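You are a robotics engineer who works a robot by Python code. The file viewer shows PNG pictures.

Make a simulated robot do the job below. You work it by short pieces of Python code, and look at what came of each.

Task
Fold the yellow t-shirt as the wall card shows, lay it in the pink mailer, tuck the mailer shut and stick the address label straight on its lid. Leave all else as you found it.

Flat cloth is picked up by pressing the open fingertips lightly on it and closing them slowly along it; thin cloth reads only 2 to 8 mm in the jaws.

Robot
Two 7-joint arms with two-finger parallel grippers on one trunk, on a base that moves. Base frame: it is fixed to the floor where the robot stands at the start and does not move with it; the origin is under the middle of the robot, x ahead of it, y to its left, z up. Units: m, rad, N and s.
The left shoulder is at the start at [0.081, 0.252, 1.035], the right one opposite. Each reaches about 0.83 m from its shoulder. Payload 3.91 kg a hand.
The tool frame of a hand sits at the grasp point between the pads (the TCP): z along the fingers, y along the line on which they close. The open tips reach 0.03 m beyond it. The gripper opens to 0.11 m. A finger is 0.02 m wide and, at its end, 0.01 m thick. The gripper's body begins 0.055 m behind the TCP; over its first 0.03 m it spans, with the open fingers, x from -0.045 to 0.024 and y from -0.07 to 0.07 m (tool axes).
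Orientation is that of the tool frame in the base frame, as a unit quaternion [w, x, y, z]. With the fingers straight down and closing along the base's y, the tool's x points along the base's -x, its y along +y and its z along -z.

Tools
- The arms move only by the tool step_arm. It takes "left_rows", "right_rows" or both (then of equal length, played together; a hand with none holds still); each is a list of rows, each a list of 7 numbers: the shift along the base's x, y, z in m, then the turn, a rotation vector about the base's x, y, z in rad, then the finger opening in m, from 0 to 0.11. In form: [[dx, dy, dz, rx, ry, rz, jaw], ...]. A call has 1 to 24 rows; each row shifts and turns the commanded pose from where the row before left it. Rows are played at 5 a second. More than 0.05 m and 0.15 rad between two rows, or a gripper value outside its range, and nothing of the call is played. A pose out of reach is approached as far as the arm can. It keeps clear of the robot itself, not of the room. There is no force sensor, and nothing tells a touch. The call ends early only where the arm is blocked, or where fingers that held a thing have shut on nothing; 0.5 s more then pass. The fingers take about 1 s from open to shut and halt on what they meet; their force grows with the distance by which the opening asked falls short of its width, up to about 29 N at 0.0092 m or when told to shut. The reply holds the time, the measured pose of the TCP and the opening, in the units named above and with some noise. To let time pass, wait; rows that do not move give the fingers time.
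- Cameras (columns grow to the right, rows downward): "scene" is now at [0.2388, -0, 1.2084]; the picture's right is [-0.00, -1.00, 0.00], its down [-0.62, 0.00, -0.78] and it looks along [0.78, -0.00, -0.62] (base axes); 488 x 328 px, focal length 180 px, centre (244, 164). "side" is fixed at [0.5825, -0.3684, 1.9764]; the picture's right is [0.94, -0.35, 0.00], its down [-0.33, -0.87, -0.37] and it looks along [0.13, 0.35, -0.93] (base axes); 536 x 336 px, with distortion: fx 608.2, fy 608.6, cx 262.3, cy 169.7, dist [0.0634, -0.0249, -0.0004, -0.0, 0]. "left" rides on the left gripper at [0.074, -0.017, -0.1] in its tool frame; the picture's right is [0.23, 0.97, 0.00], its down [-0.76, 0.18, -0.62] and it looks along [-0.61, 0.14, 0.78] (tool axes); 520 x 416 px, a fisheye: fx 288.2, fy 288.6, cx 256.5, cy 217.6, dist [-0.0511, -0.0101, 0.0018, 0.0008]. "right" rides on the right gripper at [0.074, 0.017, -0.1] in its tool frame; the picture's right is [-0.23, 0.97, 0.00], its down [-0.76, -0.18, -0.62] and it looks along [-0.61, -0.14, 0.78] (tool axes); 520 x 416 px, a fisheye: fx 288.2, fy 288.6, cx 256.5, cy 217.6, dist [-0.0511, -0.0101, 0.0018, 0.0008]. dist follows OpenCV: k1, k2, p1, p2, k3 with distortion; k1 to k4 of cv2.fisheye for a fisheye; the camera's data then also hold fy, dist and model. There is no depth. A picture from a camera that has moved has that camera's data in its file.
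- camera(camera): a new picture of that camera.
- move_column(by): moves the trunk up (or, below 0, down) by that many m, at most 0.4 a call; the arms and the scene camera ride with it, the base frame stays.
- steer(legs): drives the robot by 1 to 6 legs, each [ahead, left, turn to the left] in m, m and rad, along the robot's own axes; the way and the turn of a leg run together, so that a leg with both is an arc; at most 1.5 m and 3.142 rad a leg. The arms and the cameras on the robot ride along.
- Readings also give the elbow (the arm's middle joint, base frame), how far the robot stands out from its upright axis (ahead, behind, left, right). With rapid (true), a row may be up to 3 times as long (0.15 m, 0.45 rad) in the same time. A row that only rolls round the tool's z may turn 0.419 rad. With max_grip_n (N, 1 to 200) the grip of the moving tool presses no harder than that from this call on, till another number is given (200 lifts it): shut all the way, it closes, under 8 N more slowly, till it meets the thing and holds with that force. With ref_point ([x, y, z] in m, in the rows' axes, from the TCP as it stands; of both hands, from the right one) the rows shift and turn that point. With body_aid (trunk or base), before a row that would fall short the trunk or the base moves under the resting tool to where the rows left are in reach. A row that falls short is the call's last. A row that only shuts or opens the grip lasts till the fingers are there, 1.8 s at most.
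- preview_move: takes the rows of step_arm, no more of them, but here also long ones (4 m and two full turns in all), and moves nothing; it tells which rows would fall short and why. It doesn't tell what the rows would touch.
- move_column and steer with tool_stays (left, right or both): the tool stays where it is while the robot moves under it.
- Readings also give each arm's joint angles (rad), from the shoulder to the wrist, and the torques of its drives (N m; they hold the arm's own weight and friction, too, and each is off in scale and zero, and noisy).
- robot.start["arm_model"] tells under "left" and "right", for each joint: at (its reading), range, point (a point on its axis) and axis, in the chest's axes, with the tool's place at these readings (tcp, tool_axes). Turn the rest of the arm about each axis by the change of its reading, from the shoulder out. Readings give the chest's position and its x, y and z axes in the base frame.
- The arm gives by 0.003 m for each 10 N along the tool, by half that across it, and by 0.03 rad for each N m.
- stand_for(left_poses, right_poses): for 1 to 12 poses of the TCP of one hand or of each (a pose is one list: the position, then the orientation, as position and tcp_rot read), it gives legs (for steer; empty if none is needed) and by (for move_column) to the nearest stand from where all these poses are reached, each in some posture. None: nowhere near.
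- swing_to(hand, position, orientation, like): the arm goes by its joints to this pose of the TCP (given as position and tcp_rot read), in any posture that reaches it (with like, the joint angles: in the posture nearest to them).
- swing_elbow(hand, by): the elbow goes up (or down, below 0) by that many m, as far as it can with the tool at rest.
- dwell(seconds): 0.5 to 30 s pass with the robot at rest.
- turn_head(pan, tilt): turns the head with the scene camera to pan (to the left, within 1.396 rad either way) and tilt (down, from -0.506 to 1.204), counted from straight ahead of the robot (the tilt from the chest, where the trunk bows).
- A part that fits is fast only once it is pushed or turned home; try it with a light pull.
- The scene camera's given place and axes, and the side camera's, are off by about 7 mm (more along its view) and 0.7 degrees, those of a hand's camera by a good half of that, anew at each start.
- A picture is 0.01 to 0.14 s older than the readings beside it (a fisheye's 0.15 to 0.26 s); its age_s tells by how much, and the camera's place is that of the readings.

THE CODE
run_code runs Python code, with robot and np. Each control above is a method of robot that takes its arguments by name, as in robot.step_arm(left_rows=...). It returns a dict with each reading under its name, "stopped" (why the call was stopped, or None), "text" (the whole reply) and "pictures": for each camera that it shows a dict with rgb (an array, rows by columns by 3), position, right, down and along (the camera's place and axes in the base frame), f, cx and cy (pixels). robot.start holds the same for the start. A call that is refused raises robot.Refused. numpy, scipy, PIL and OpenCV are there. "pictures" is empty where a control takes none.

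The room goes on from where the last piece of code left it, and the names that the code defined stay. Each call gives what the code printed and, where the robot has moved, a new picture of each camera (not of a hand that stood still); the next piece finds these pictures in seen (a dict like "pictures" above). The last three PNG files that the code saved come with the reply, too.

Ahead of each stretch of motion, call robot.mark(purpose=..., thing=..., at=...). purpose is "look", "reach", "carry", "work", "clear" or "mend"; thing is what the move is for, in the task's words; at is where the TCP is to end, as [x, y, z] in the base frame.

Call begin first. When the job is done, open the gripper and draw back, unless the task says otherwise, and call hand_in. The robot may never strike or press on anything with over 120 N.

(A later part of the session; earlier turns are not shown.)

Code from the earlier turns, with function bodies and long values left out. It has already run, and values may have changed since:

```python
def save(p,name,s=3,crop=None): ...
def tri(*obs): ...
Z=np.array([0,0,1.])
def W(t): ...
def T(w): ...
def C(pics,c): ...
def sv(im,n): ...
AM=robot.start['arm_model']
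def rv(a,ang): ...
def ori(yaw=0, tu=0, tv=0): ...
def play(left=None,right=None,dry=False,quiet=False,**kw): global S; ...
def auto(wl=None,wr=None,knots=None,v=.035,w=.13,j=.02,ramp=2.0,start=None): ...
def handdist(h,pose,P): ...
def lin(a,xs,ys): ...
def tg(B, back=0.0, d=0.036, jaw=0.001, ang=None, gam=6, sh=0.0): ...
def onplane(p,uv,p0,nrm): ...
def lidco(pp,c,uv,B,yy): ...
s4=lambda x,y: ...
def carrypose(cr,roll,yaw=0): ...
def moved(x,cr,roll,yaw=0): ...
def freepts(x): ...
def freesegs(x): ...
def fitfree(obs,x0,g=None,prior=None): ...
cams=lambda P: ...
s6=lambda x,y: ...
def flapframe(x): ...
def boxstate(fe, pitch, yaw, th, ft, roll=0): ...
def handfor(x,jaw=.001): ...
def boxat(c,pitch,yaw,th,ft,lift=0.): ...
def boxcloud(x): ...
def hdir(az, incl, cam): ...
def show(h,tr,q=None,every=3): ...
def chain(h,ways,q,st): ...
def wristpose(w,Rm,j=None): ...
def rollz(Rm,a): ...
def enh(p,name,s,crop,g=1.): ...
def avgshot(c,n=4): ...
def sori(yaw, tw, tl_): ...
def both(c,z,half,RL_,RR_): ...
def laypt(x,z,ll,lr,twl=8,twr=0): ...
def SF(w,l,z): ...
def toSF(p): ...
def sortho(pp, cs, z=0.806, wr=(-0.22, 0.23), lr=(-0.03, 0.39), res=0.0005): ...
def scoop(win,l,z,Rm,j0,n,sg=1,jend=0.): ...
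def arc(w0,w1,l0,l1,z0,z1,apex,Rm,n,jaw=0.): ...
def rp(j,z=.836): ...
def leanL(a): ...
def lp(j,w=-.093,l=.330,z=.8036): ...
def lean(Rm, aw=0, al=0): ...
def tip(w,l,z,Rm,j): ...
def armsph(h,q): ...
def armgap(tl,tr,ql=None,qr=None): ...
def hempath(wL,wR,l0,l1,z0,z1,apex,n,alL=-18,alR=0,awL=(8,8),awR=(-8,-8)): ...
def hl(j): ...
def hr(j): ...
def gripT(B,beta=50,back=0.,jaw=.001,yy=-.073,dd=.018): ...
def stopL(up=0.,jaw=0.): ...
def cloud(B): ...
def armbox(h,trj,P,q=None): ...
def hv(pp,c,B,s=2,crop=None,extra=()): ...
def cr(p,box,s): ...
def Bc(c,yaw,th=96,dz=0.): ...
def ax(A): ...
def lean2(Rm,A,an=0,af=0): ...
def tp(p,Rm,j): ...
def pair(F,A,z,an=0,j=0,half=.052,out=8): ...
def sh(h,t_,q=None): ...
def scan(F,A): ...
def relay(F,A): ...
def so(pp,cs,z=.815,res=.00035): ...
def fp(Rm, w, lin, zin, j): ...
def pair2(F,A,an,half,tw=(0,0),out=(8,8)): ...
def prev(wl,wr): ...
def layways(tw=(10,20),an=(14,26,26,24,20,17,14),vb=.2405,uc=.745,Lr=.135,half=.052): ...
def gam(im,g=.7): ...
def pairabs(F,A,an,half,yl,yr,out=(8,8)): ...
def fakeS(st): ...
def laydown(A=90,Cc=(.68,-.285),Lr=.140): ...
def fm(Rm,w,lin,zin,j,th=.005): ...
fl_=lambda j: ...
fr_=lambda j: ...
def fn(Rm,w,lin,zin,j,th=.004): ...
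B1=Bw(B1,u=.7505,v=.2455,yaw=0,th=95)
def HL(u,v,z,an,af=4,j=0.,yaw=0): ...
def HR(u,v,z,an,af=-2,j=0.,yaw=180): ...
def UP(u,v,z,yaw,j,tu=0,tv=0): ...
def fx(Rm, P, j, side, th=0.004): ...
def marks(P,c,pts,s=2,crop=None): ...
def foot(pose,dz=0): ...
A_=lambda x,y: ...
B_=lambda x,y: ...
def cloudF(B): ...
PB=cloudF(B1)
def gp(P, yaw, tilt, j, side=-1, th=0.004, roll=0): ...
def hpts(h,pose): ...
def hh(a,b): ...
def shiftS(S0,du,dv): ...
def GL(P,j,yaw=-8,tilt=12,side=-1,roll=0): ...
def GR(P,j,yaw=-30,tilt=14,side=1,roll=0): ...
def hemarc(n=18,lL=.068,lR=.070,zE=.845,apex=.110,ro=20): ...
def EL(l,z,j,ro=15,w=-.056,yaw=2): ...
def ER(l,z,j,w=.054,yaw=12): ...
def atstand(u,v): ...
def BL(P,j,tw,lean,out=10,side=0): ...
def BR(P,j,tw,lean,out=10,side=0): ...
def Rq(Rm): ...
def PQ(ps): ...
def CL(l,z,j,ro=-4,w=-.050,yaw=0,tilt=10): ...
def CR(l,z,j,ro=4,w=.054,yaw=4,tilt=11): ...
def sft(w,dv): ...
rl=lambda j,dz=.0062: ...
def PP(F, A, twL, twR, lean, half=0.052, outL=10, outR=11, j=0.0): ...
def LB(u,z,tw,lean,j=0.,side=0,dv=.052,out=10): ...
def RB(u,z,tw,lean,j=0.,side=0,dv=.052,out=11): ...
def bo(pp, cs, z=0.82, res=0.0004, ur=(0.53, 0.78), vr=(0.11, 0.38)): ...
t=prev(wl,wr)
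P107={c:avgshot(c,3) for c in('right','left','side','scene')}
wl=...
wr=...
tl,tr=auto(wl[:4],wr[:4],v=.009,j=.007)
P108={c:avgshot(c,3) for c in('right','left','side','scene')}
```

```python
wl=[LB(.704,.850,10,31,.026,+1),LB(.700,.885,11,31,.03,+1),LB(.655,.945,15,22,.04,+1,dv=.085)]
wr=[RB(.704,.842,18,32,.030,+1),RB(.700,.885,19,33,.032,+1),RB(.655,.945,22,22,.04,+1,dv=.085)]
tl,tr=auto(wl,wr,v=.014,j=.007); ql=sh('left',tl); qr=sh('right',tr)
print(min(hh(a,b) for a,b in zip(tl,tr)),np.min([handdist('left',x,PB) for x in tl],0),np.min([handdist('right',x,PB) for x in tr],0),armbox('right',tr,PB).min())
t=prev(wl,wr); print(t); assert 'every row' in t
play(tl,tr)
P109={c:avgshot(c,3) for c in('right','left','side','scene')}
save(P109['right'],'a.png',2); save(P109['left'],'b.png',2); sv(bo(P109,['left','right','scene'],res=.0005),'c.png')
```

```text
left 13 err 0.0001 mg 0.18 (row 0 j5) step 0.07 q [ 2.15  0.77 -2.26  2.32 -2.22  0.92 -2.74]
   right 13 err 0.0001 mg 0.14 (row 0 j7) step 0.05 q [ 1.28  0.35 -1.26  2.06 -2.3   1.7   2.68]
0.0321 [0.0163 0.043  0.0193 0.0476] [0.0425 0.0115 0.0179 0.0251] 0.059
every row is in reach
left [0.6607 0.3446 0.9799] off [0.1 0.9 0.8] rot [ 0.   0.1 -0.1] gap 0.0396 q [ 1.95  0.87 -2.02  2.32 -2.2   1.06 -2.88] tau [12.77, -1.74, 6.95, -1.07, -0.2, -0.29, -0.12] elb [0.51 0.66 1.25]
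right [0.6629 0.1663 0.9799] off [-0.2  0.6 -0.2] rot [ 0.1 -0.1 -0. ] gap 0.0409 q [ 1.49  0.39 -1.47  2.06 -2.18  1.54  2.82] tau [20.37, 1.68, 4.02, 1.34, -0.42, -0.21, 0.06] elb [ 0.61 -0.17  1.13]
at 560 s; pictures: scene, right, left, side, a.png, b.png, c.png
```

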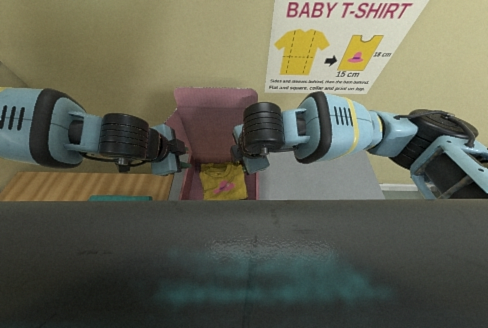

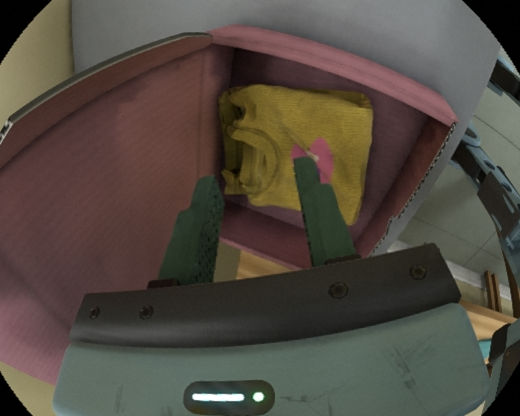

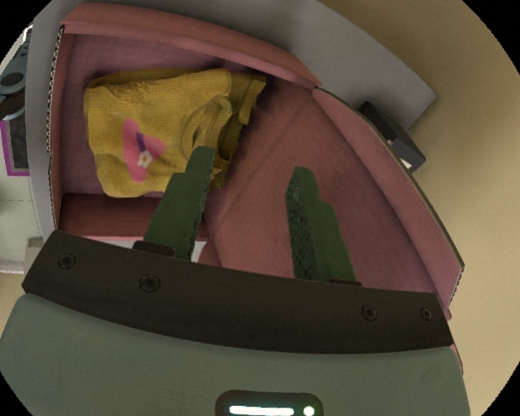

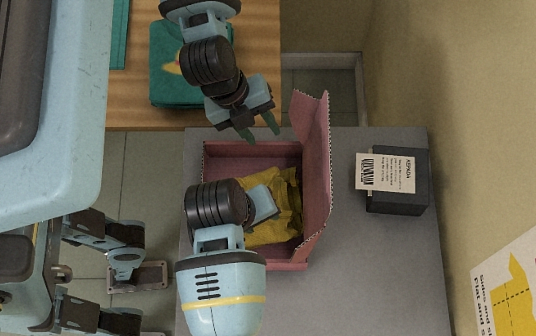

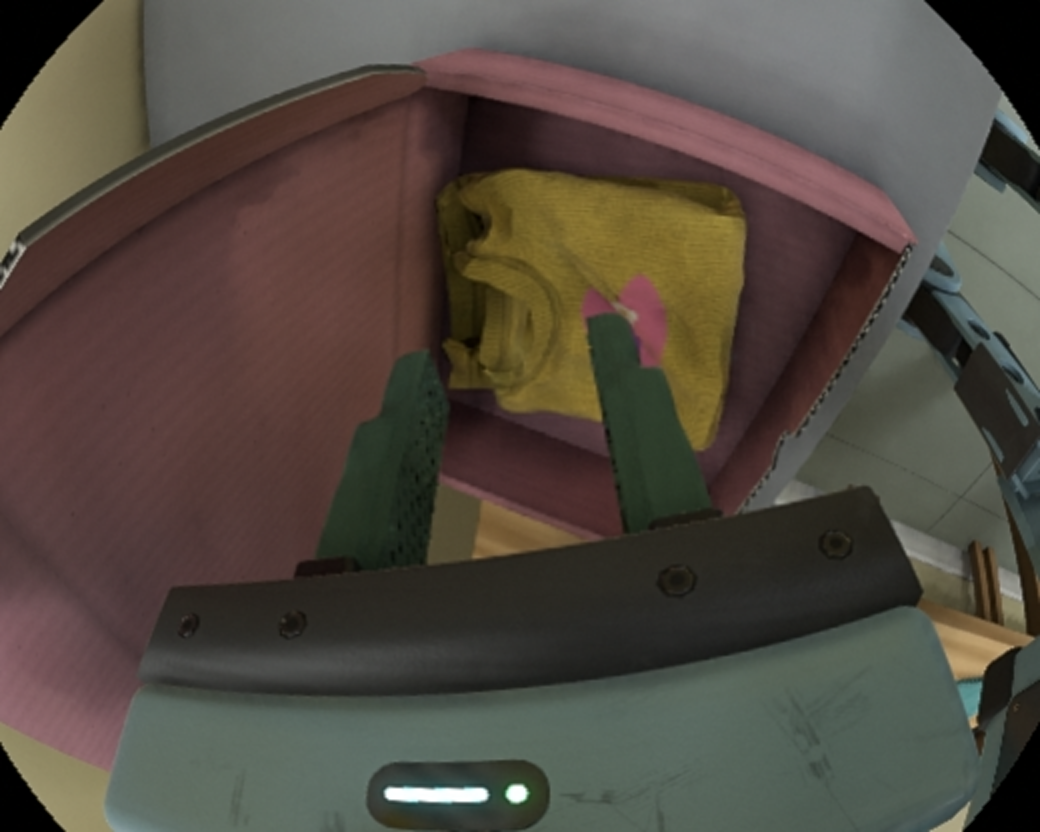

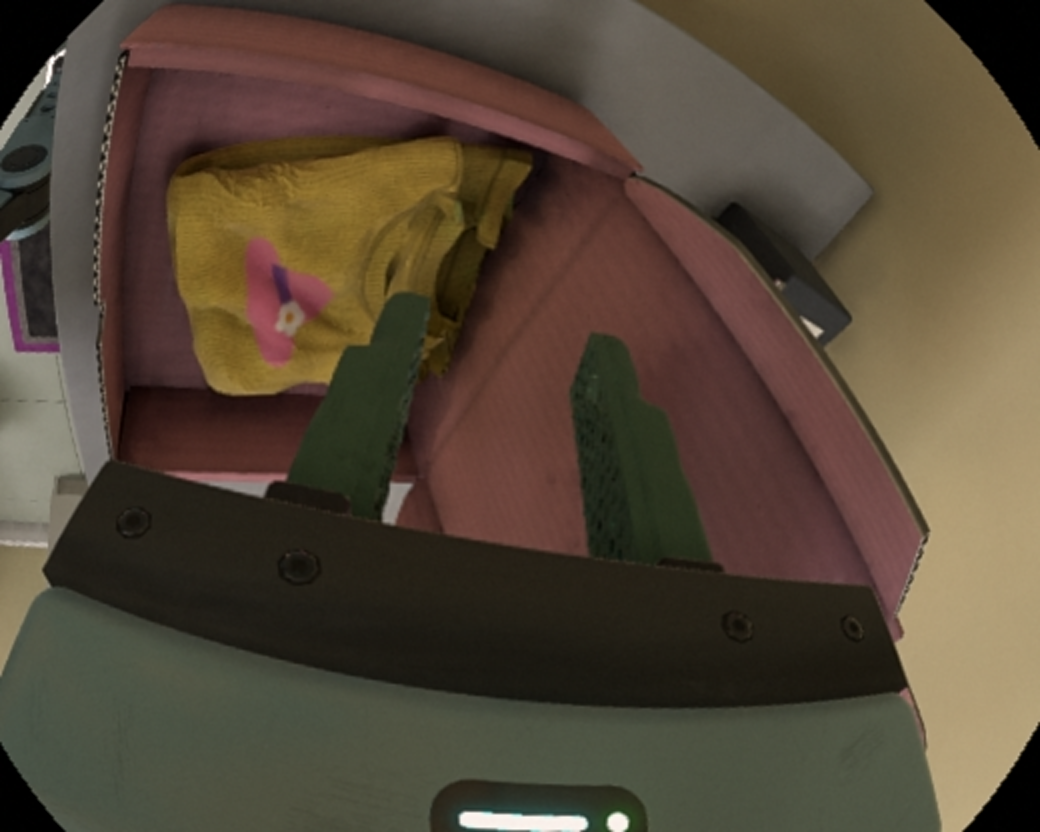

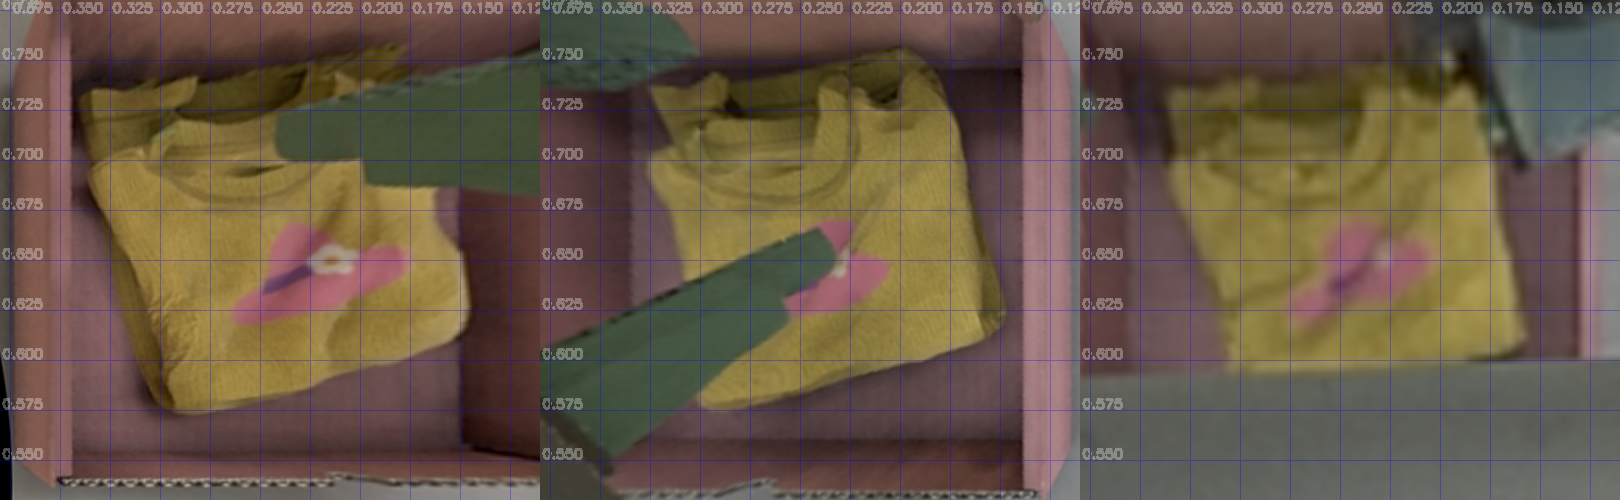

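```python
P109={c:avgshot(c,6) for c in('right','left','side','scene')}
G=lambda im:(255*(im/255.)**.65).astype(np.uint8)
sv(G(cr(P109['right'],(205,70,385,235),6)),'a.png'); sv(G(cr(P109['left'],(75,55,275,205),6)),'b.png'); sv(np.hstack([G(cr(P109['side'],(215,155,315,260),8)),G(cr(P109['scene'],(190,150,260,206),15))]),'c.png')
```

```text
at 560 s; pictures: a.png, b.png, c.png
```

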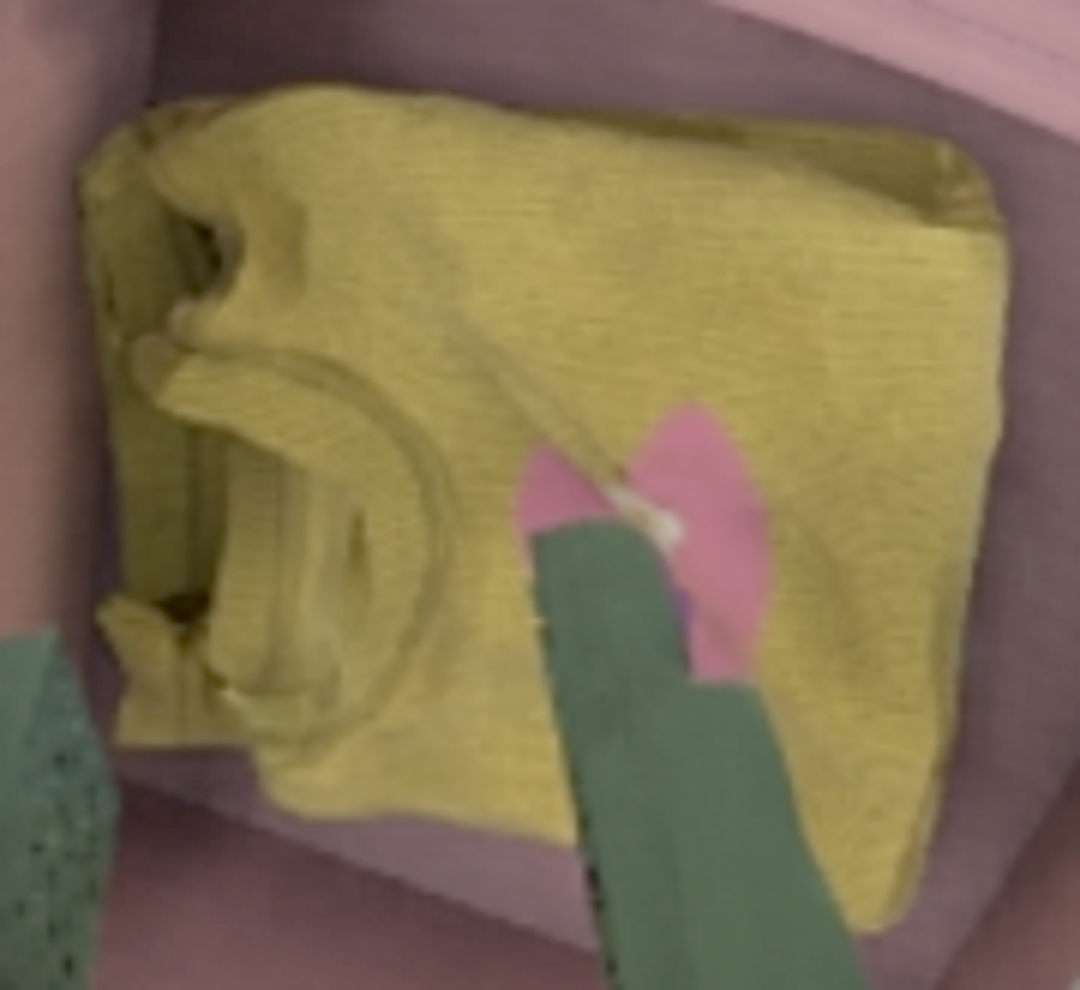

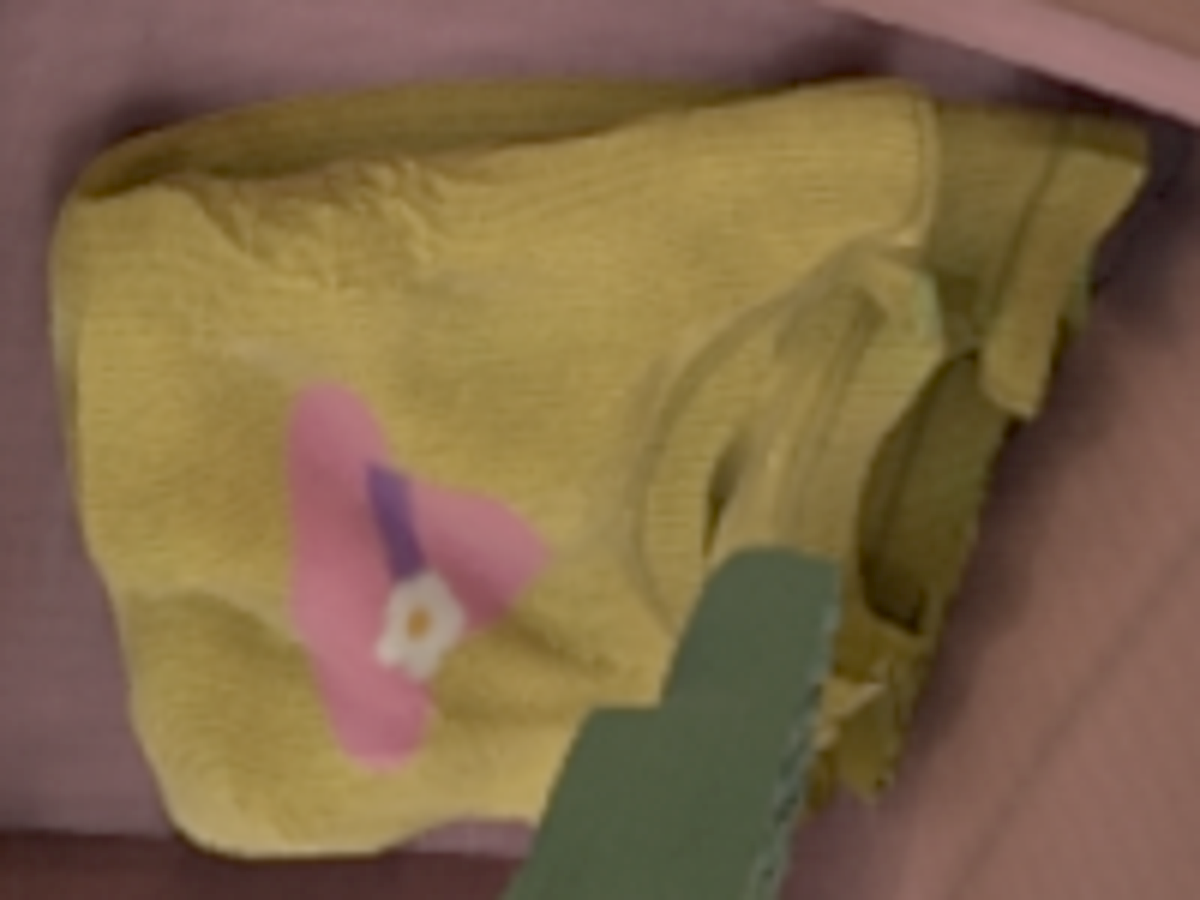

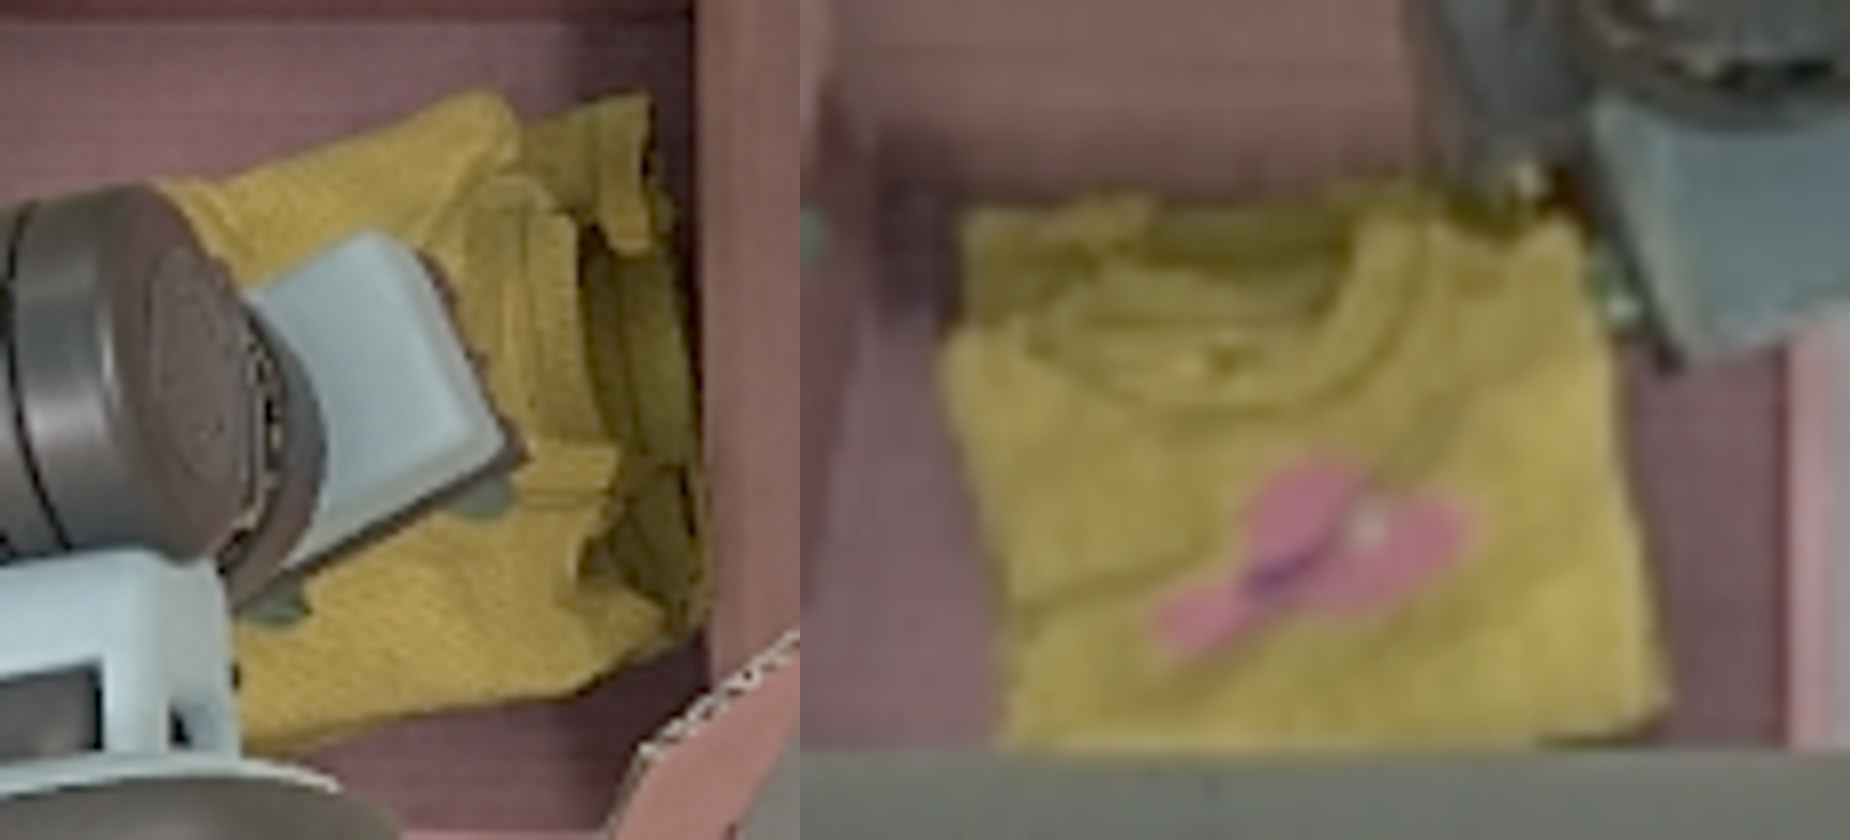

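```python
cs={c:C(P109,c) for c in('left','right','side','scene')}
Rr=lambda x,y:('right',(205+x/6-.42,70+y/6-.42)); Ll=lambda x,y:('left',(75+x/6-.42,55+y/6-.42)); Sd=lambda x,y:('side',(215+x/8-.44,155+y/8-.44)); Sc=lambda x,y:('scene',(190+(x-800)/15-.47,150+y/15-.47))
K={}
for nm,obs in [('flower',[Ll(418,622),Sc(1368,525),Rr(655,522)]),('L shoulder',[Ll(922,90),Sd(492,93),Rr(280,808),Sc(945,358)]),('L hem',[Ll(1147,160),Sd(648,96),Rr(116,743),Sc(965,212)]),
               ('L flap tip',[Ll(1030,415),Sd(645,250),Rr(103,605),Sc(1152,205)]),('R neck',[Rr(158,405),Sd(618,447),Ll(882,686)]),('L neck',[Ll(862,258),Rr(222,692),Sd(490,177)]),
               ('R shoulder tip',[Rr(148,160),Sd(660,612),Sc(1570,210)]),('R shoulder notch',[Rr(228,235),Sd(575,572),Sc(1495,245)]),('R edge bump',[Rr(320,84),Sd(570,697)]),('R fold',[Rr(1005,235),Sc(1660,715),Ll(185,835)]),('L fold',[Ll(72,205),Rr(868,928)]),('front collar',[Ll(638,505),Rr(440,550),Sc(1230,412)])]:
    X,e=tri(*[(cs[c],uv) for c,uv in obs]); K[nm]=T(X); print(nm,T(X).round(4),np.abs(e).max())
```

```text
flower [0.647  0.2253 0.8302] 1.5
L shoulder [0.6979 0.3348 0.8138] 1.8
L hem [0.7383 0.3351 0.8138] 1.9
L flap tip [0.7373 0.2872 0.8256] 2.5
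R neck [0.7297 0.2302 0.8386] 2.3
L neck [0.7039 0.3047 0.8204] 8.7
R shoulder tip [0.7376 0.188  0.8305] 2.2
R shoulder notch [0.7212 0.2002 0.8324] 4.7
R edge bump [0.7168 0.1726 0.8194] 1.4
R fold [0.6102 0.1575 0.8226] 1.7
L fold [0.5782 0.2953 0.825 ] 2.7
front collar [0.6794 0.2555 0.8235] 5.5
at 560 s; pictures: none, as the robot has not moved
```

```python
def SP(h,P,j,lean,out,yaw=0,mode=0,th=.005):
    # side pinch, camera toward the robot. mode 0: P = middle between the tips; +1: P = inner finger's face; -1: P = outer finger's face
    sg=1 if h=='left' else -1; Rm=rv(Z,np.radians(yaw))@ori(0,lean,-sg*out); y=Rm[:,1]*sg   # y points outward
    return tp(np.array(P,float)+mode*y*max(j,th)/2,Rm,j)
for ll,ol in((10,0),(12,4),(15,4),(20,4),(12,8)):
    a=SP('left',[.678,.310,.8155],.032,ll,ol,12,+1); print('L',ll,ol,handdist('left',a,PB),handdist('left',SP('left',[.678,.310,.8155],0,ll,ol,12,+1),PB))
for lr,orr,yr in((20,12,0),(25,12,0),(25,16,0),(28,16,0),(30,14,0),(25,16,-8),(22,16,-8),(25,20,0)):
    b=SP('right',[.706,.194,.8225],.034,lr,orr,yr,+1); b0=SP('right',[.706,.194,.816],0,lr,orr,yr,+1)
    print('R',lr,orr,yr,handdist('right',b,PB),handdist('right',b0,PB),'hh',round(hh(SP('left',[.678,.310,.8155],0,12,4,12,+1),b0),4))
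```

```text
L 10 0 [0.0011 0.0492 0.0258 0.0529] [0.0297 0.0467 0.0258 0.054 ]
L 12 4 [-0.0007  0.0475  0.0249  0.0473] [0.0275 0.045  0.0249 0.0491]
L 15 4 [-0.0004  0.048   0.0226  0.0401] [0.028  0.0456 0.0226 0.0418]
L 20 4 [0.0003 0.0488 0.0183 0.0282] [0.0288 0.0464 0.0183 0.0296]
L 12 8 [-0.0037  0.044   0.0204  0.046 ] [0.0239 0.0415 0.0204 0.0487]
R 20 12 0 [0.0367 0.002  0.0057 0.0421] [0.0367 0.0321 0.0069 0.0391] hh -0.0012
R 25 12 0 [0.037  0.002  0.0111 0.0285] [0.037  0.0321 0.0048 0.0254] hh -0.0024
R 25 16 0 [ 0.037  -0.0019  0.0069  0.0271] [0.037  0.0278 0.0009 0.025 ] hh 0.0017
R 28 16 0 [ 0.0373 -0.0019  0.004   0.019 ] [ 0.0372  0.0278 -0.0009  0.0169] hh 0.0007
R 30 14 0 [0.0375 0.0001 0.0038 0.0143] [ 0.0374  0.03   -0.0018  0.0116] hh -0.0019
R 25 16 -8 [0.0362 0.0009 0.0049 0.0261] [ 0.0363  0.0305 -0.0007  0.0248] hh -0.0053
R 22 16 -8 [0.036  0.0003 0.0076 0.0339] [0.0361 0.03   0.002  0.0328] hh -0.0018
R 25 20 0 [ 0.037  -0.0061  0.003   0.0254] [ 0.037   0.0232 -0.0014  0.0241] hh 0.0066
at 560 s; pictures: none, as the robot has not moved
```

```python
def LP(u,v,z,tw,lean,j=0.,side=+1,out=10): return BL([u,v,z],j,tw,lean,out,side)
def RP(u,v,z,tw,lean,j=0.,side=+1,out=11): return BR([u,v,z],j,tw,lean,out,side)
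wl=[LP(.662,.313,.88,16,20,.042),LP(.666,.311,.845,15,16,.042)]
wr=[RP(.685,.188,.89,20,30,.036),RP(.699,.192,.850,19,32,.036)]
tl,tr=auto(wl,wr,v=.022); ql=sh('left',tl); qr=sh('right',tr)
wl2=[LP(.667,.311,.832,15,15,.042),LP(.667,.311,.822,15,14,.042),LP(.667,.311,.8160,15,13,.042),LP(.667,.311,.8140,15,13,.042)]
wr2=[RP(.699,.192,.830,18,32,.036),RP(.695,.191,.8165,18,30,.038),RP(.680,.189,.8135,18,22,.042),RP(.666,.187,.8130,18,14,.044)]
tl2,tr2=auto(wl2,wr2,v=.007,w=.07,start={'left':tl[-1],'right':tr[-1]}); sh('left',tl2,ql); sh('right',tr2,qr)
for a,b in((tl,tr),(tl2,tr2)): print(min(hh(x,y) for x,y in zip(a,b)),np.min([handdist('left',x,PB) for x in a],0),np.min([handdist('right',x,PB) for x in b],0))
print(prev(wl+wl2,wr+wr2))
```

```text
left 7 err 0.0001 mg 0.17 (row 0 j7) step 0.05 q [ 1.89  0.62 -2.25  2.07 -2.27  0.82 -2.74]
   right 7 err 0.0000 mg 0.20 (row 0 j7) step 0.10 q [ 1.21  0.3  -1.47  1.85 -2.64  1.43  2.74]
   left 11 err 0.0000 mg 0.24 (row 9 j7) step 0.02 q [ 1.86  0.57 -2.3   1.97 -2.23  0.74 -2.76]
   right 11 err 0.0001 mg 0.18 (row 3 j5) step 0.07 q [ 1.15  0.29 -1.39  1.71 -2.35  1.41  2.63]
0.0528 [0.0244 0.0351 0.0106 0.0749] [0.0403 0.0119 0.0208 0.0266]
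0.0516 [0.0168 0.0298 0.0035 0.05  ] [0.0301 0.0113 0.0079 0.0187]
every row is in reach
at 560 s; pictures: scene, side
```

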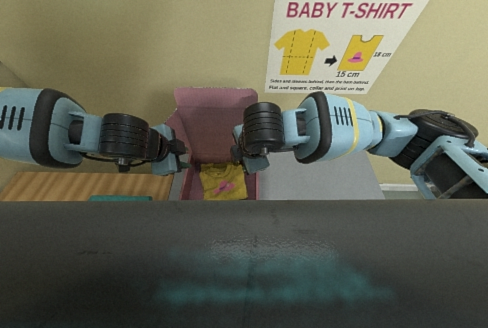

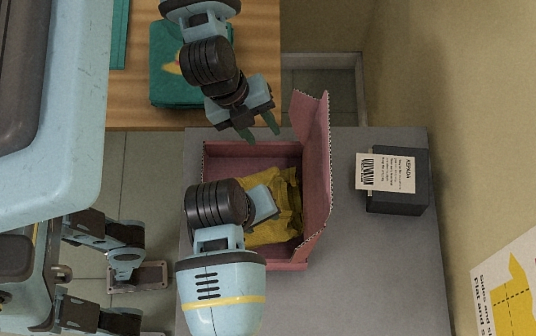

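```python
for ln in(16,19,22,25):
  for out in(3,8):
    for tw in(13,):
        print('L',ln,out,handdist('left',LP(.666,.311,.814,tw,ln,.040,out=out),PB),handdist('left',LP(.666,.311,.814,tw,ln,0,out=out),PB))
for u,z,ln,j in((.699,.83,32,.036),(.695,.8165,30,.038),(.695,.8165,33,.034),(.68,.8135,24,.04),(.68,.8135,27,.04),(.664,.813,17,.042),(.664,.813,20,.042),(.66,.813,16,.042)):
  for out in(3,8):
    print('R',u,ln,out,handdist('right',RP(u,.190,z,17,ln,j,out=out),PB))
print(hh(LP(.666,.311,.814,13,20,0,out=3),RP(.664,.188,.813,17,18,0,out=4)))
```

```text
L 16 3 [0.0244 0.0365 0.0161 0.0525] [0.0321 0.0359 0.0272 0.0469]
L 16 8 [0.0209 0.0316 0.0101 0.0494] [0.0277 0.031  0.0254 0.0436]
L 19 3 [0.0244 0.0365 0.0205 0.0497] [0.0321 0.0358 0.0227 0.0434]
L 19 8 [0.0212 0.0314 0.0158 0.0469] [0.0277 0.0309 0.0209 0.0403]
L 22 3 [0.0246 0.0364 0.0256 0.0467] [0.0321 0.0358 0.018  0.0395]
L 22 8 [0.0214 0.0312 0.0218 0.0441] [0.0277 0.0307 0.0162 0.0368]
L 25 3 [0.0246 0.0363 0.0297 0.0433] [0.0321 0.0358 0.0131 0.0354]
L 25 8 [0.0218 0.031  0.023  0.0412] [0.0277 0.0305 0.0112 0.0332]
R 0.699 32 3 [0.0417 0.0148 0.0231 0.04  ]
R 0.699 32 8 [0.0373 0.0147 0.0174 0.0322]
R 0.695 30 3 [0.041  0.015  0.0185 0.0383]
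R 0.695 30 8 [0.0355 0.0148 0.0117 0.0313]
R 0.695 33 3 [0.0409 0.0193 0.0173 0.0466]
R 0.695 33 8 [0.0351 0.019  0.0101 0.0397]
R 0.68 24 3 [0.0411 0.0263 0.0207 0.0387]
R 0.68 24 8 [0.0356 0.0256 0.0141 0.0322]
R 0.68 27 3 [0.041  0.0277 0.0192 0.0456]
R 0.68 27 8 [0.0353 0.0269 0.0122 0.0389]
R 0.664 17 3 [0.0413 0.0359 0.0248 0.0374]
R 0.664 17 8 [0.0361 0.035  0.0195 0.0314]
R 0.664 20 3 [0.0412 0.0381 0.0235 0.0445]
R 0.664 20 8 [0.0359 0.0373 0.0171 0.0382]
R 0.66 16 3 [0.0413 0.0391 0.0264 0.039 ]
R 0.66 16 8 [0.0362 0.0382 0.0203 0.0332]
0.0295
at 560 s; pictures: none, as the robot has not moved
```

```python
def LP(u,v,z,tw,lean,j=0.,side=+1,out=4): return BL([u,v,z],j,tw,lean,out,side)
def RP(u,v,z,tw,lean,j=0.,side=+1,out=4): return BR([u,v,z],j,tw,lean,out,side)
wl=[LP(.660,.315,.89,15,22,.040,out=7),LP(.666,.311,.848,14,20,.040)]
wr=[RP(.685,.186,.895,20,31,.036,out=7),RP(.699,.191,.852,19,32,.036)]
tl,tr=auto(wl,wr,v=.022); ql=sh('left',tl); qr=sh('right',tr)
wl2=[LP(.667,.311,.832,14,19,.040),LP(.666,.311,.819,14,18,.040),LP(.661,.310,.8150,14,15,.042),LP(.655,.309,.8140,14,12,.043)]
wr2=[RP(.699,.191,.830,18,32,.036),RP(.695,.190,.8165,18,30,.037),RP(.680,.188,.8135,18,24,.040),RP(.662,.186,.8130,18,15,.043)]
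tl2,tr2=auto(wl2,wr2,v=.007,w=.07,start={'left':tl[-1],'right':tr[-1]}); sh('left',tl2,ql); sh('right',tr2,qr)
for a,b in((tl,tr),(tl2,tr2)): print(min(hh(x,y) for x,y in zip(a,b)),np.min([handdist('left',x,PB) for x in a],0),np.min([handdist('right',x,PB) for x in b],0))
t=prev(wl+wl2,wr+wr2); print(t); assert 'every row' in t
robot.mark(purpose='mend',thing='yellow t-shirt, shoulders',at=[float(x) for x in W(wr2[-1][0])])
play(tl,tr)
P110={c:avgshot(c,4) for c in('right','left')}
def gm(P): return {c:dict(p,rgb=G(p['rgb'])) for c,p in P.items()}
sv(marks(gm(P110),'right',foot(RP(.699,.191,.830,18,32,.036))),'a.png'); sv(marks(gm(P110),'left',foot(LP(.666,.311,.819,14,18,.040))),'b.png')
```

```text
left 7 err 0.0001 mg 0.17 (row 0 j7) step 0.05 q [ 1.87  0.58 -2.21  2.09 -2.31  0.99 -2.69]
   right 7 err 0.0000 mg 0.18 (row 6 j5) step 0.12 q [ 1.23  0.23 -1.51  1.82 -2.68  1.56  2.79]
   left 12 err 0.0001 mg 0.23 (row 11 j7) step 0.05 q [ 1.86  0.5  -2.29  1.97 -2.14  0.86 -2.78]
   right 12 err 0.0001 mg 0.14 (row 3 j5) step 0.06 q [ 1.13  0.22 -1.39  1.71 -2.46  1.55  2.67]
0.027 [0.0281 0.038  0.0231 0.0796] [0.0431 0.0134 0.0261 0.0381]
0.0267 [0.0231 0.036  0.0157 0.053 ] [0.0361 0.0123 0.0162 0.0312]
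every row is in reach
left [0.6734 0.3193 0.8831] off [-0.1  1.5  0.5] rot [ 0.2 -0.1  0.1] gap 0.0396 q [ 1.75  0.64 -2.07  2.09 -2.33  1.08 -2.79] tau [14.47, -0.14, 6.52, -0.11, -0.27, -0.32, -0.09] elb [0.56 0.6  1.2 ]
right [0.6984 0.1961 0.8869] off [0.2 1.2 0.1] rot [-0.1 -0.1  0. ] gap 0.0349 q [ 1.38  0.22 -1.67  1.81 -2.58  1.48  2.93] tau [19.87, 1.74, 3.92, 2.64, -0.55, -0.12, 0.07] elb [ 0.6  -0.12  1.09]
at 562 s; pictures: scene, right, left, side, a.png, b.png
```

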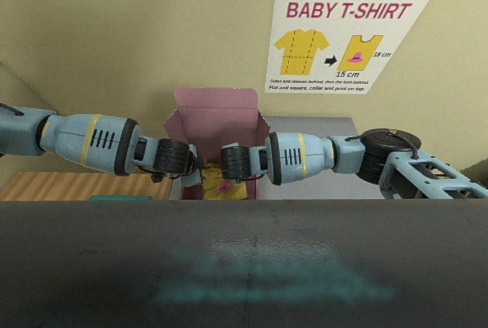

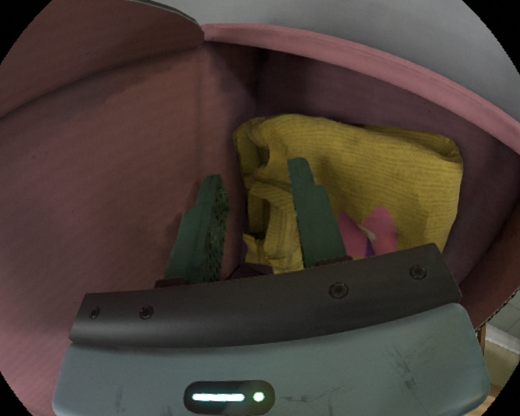

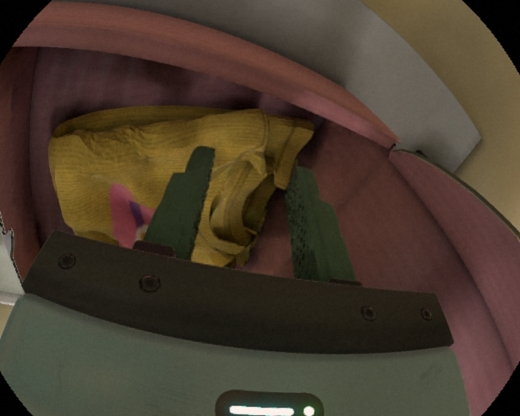

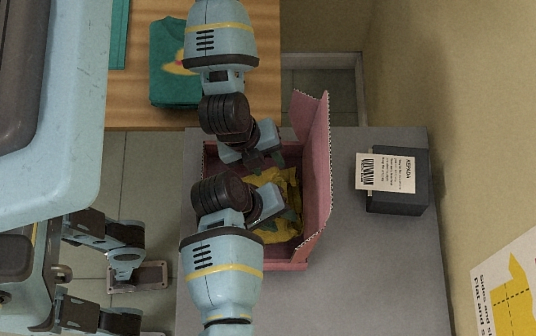

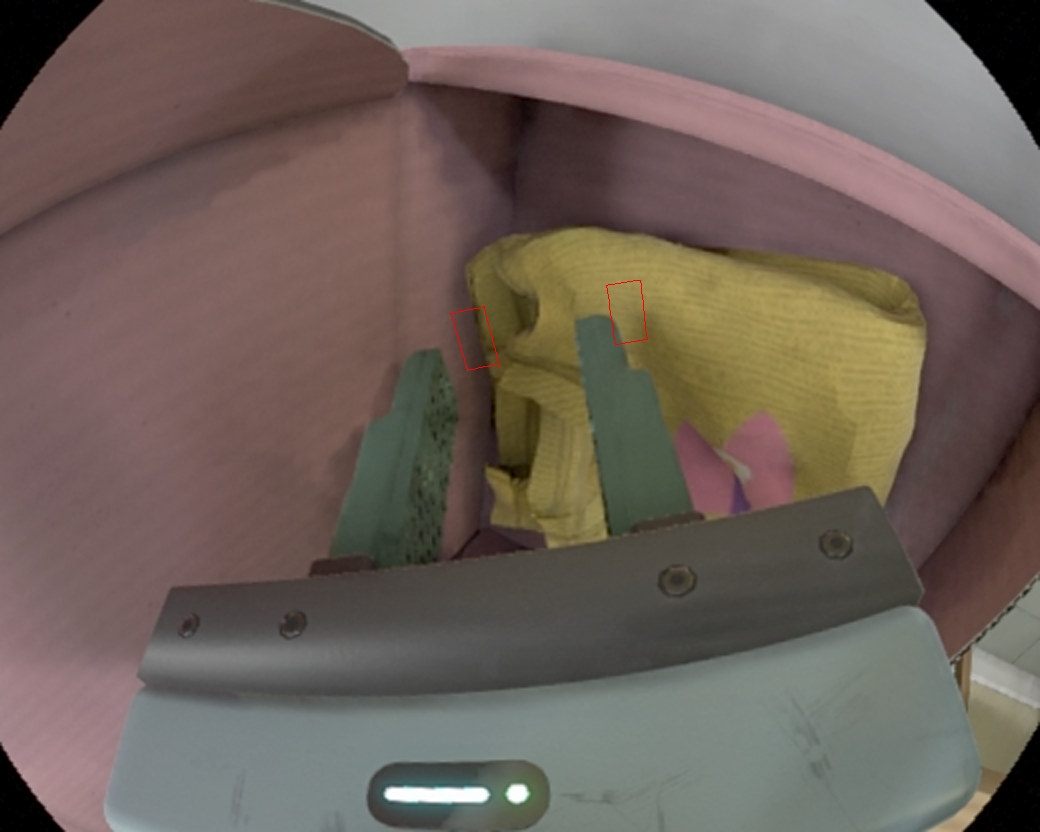

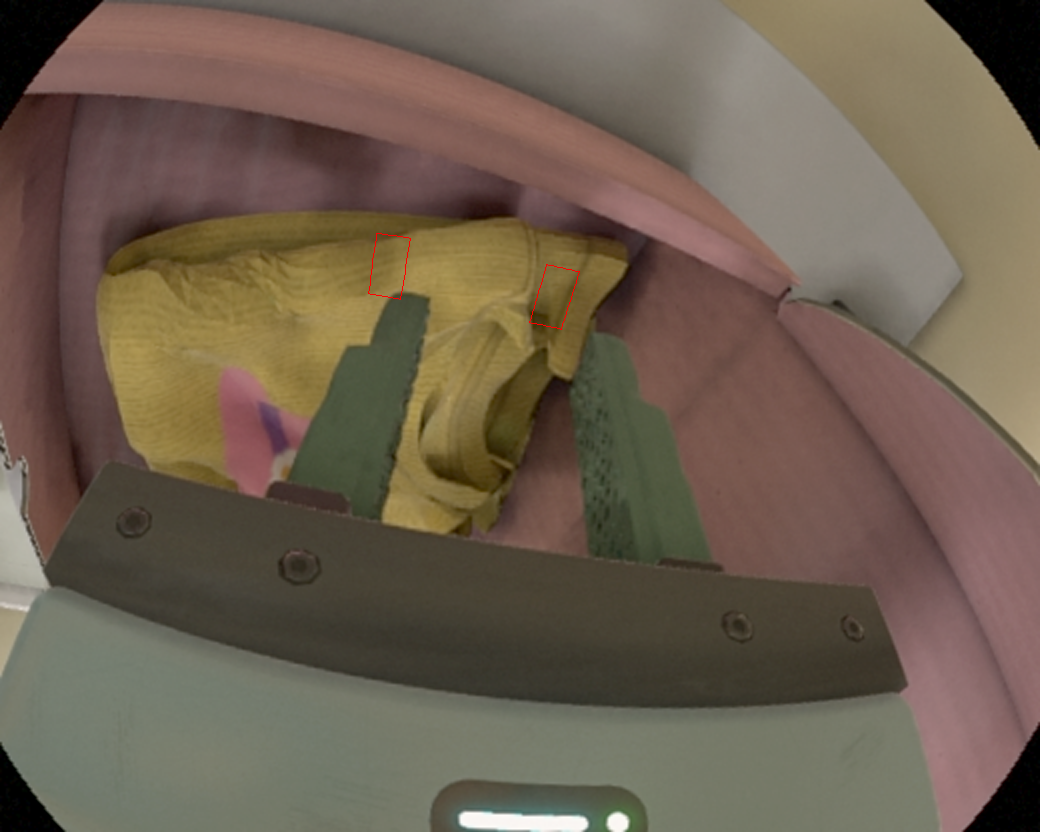

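```python
wl2=[LP(.668,.308,.832,14,19,.040),LP(.667,.308,.819,14,18,.040),LP(.661,.307,.8150,14,15,.042),LP(.655,.306,.8140,14,12,.043)]
wr2=[RP(.699,.191,.830,20,32,.036),RP(.695,.190,.8165,20,30,.037),RP(.680,.188,.8135,19,24,.040),RP(.662,.186,.8130,19,15,.043)]
tl2,tr2=auto(wl2,wr2,v=.007,w=.07); play(tl2,tr2)
P111={c:avgshot(c,3) for c in('right','left','side')}
save(G(P111['right']['rgb']),'a.png',2); save(G(P111['left']['rgb']),'b.png',2); sv(G(cr(P111['side'],(190,130,320,280),6)),'c.png')
```

```text
left [0.6688 0.3142 0.848 ] off [0.1 1.  0.5] rot [-0.1 -0.   0.1] gap 0.0424 q [ 1.7   0.59 -2.08  1.97 -2.17  1.01 -2.89] tau [15.1, -0.76, 6.48, 0.2, 0.14, -0.19, -0.11] elb [0.57 0.59 1.18]
right [0.6744 0.1924 0.8477] off [-0.1  1.4  0.4] rot [-0.1  0.2 -0.1] gap 0.0431 q [ 1.32  0.23 -1.61  1.7  -2.31  1.42  2.8 ] tau [19.68, 1.4, 3.27, 2.81, -0.21, -0.12, 0.09] elb [ 0.6  -0.12  1.07]
at 565 s; pictures: scene, right, left, side, a.png, b.png, c.png
```

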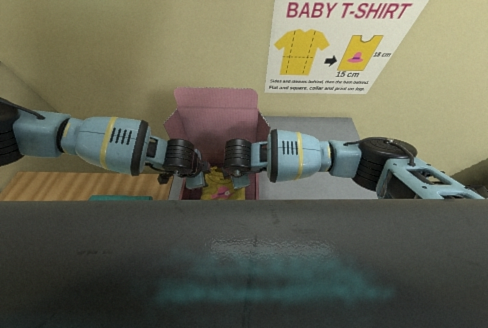

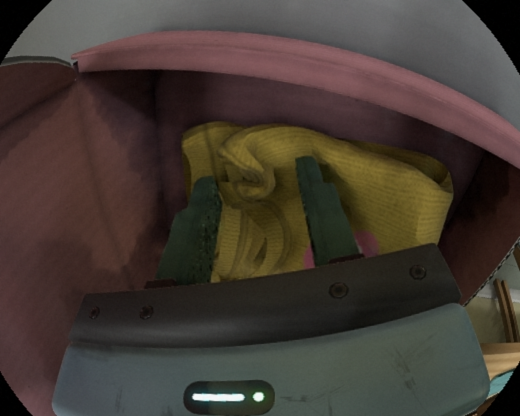

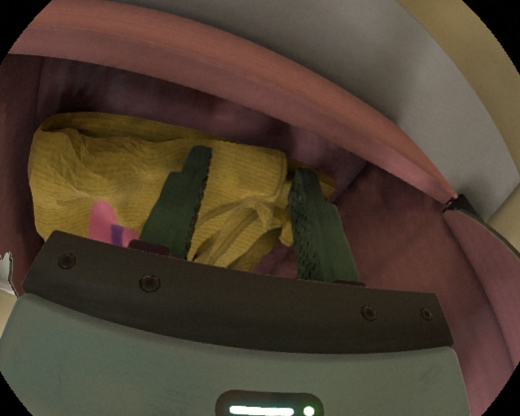

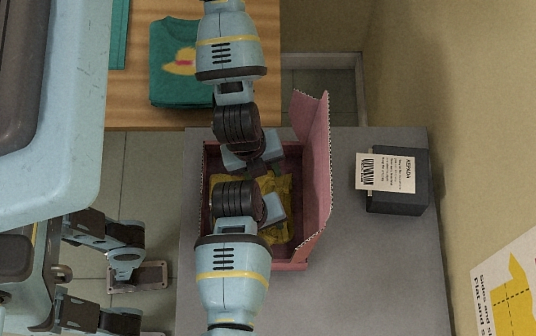

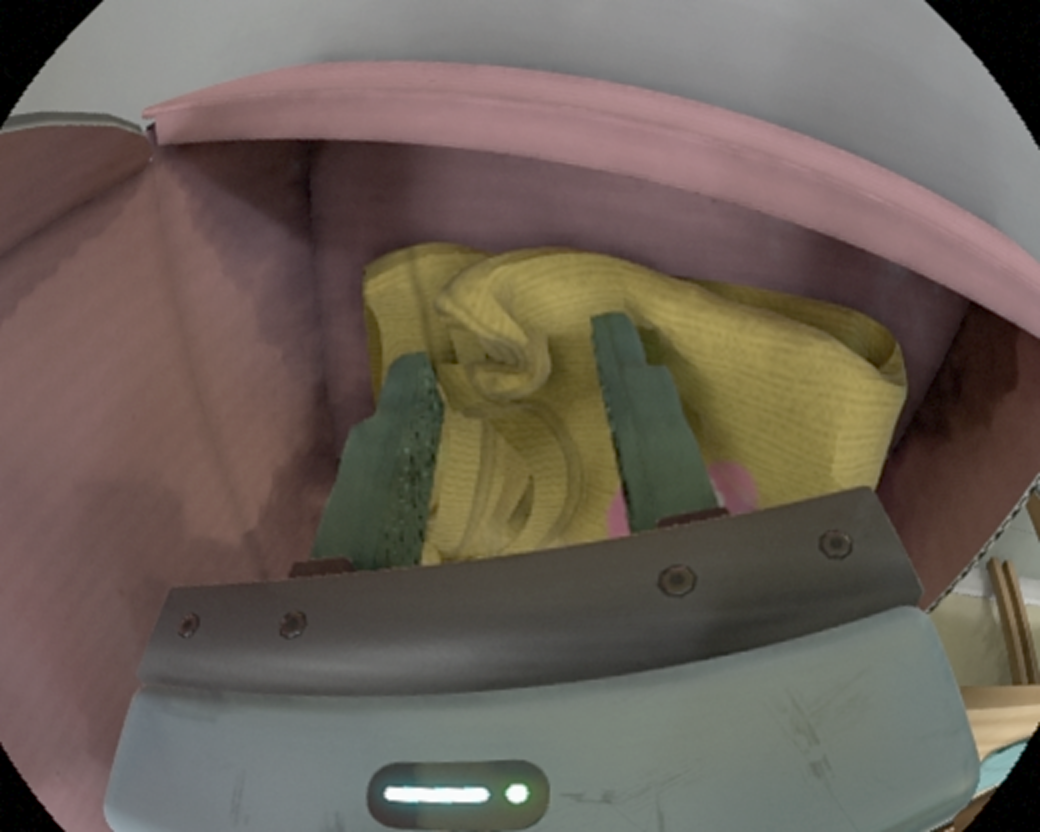

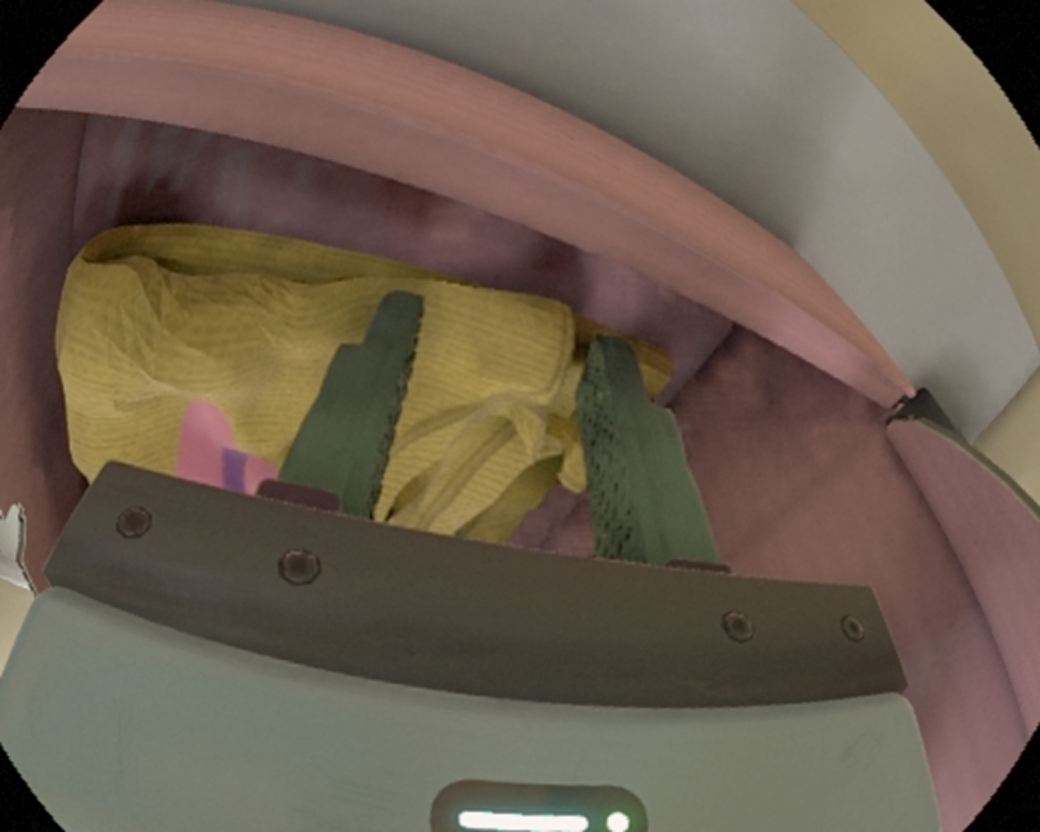

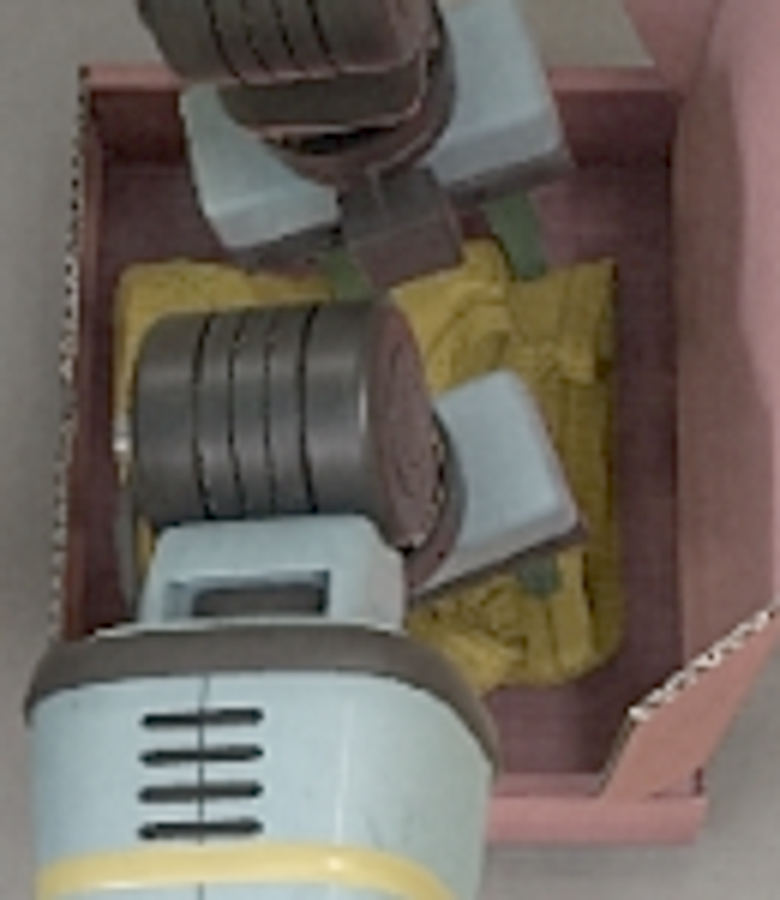

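```python
tl=[];tr=[]
for a in np.linspace(1,0,10)[1:]:
    tl.append(LP(.655,.306,.8140,14,12-6*min(1,(1-a)*3),.043*a)); tr.append(RP(.662,.186,.8135,19,15-5*min(1,(1-a)*3),.043*a))
for k in range(2): tl.append(tl[-1]); tr.append(tr[-1])
print(np.min([handdist('left',x,PB) for x in tl],0),np.min([handdist('right',x,PB) for x in tr],0)); sh('left',tl); sh('right',tr)
assert min(handdist('left',x,PB).min() for x in tl)>.009
r=play(tl,tr)
P112={c:avgshot(c,2) for c in('right','left')}
save(G(P112['right']['rgb']),'a.png',2); save(G(P112['left']['rgb']),'b.png',2)
```

```text
[0.0278 0.0401 0.0153 0.0541] [0.036  0.0388 0.0191 0.0245]
   left 11 err 0.0001 mg 0.07 (row 2 j7) step 0.07 q [ 1.88  0.46 -2.32  1.95 -1.97  0.82 -2.85]
   right 11 err 0.0001 mg 0.23 (row 0 j7) step 0.03 q [ 1.17  0.24 -1.45  1.71 -2.34  1.53  2.69]
left [0.6548 0.3105 0.8449] off [0.5 1.7 0.9] rot [ 0.1 -0.1  0.1] gap 0.006 q [ 1.72  0.57 -2.09  1.95 -2.03  1.   -2.95] tau [14.08, -0.73, 5.67, 0.1, 0.25, -0.15, -0.06] elb [0.57 0.58 1.19]
right [0.6598 0.1867 0.8439] off [-0.4  1.7  0.3] rot [-0.2 -0.1 -0. ] gap 0.0074 q [ 1.3   0.25 -1.6   1.71 -2.24  1.43  2.78] tau [18.6, 1.28, 2.89, 2.37, 0.04, 0.09, 0.07] elb [ 0.59 -0.13  1.07]
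at 573 s; pictures: scene, right, left, side, a.png, b.png
```

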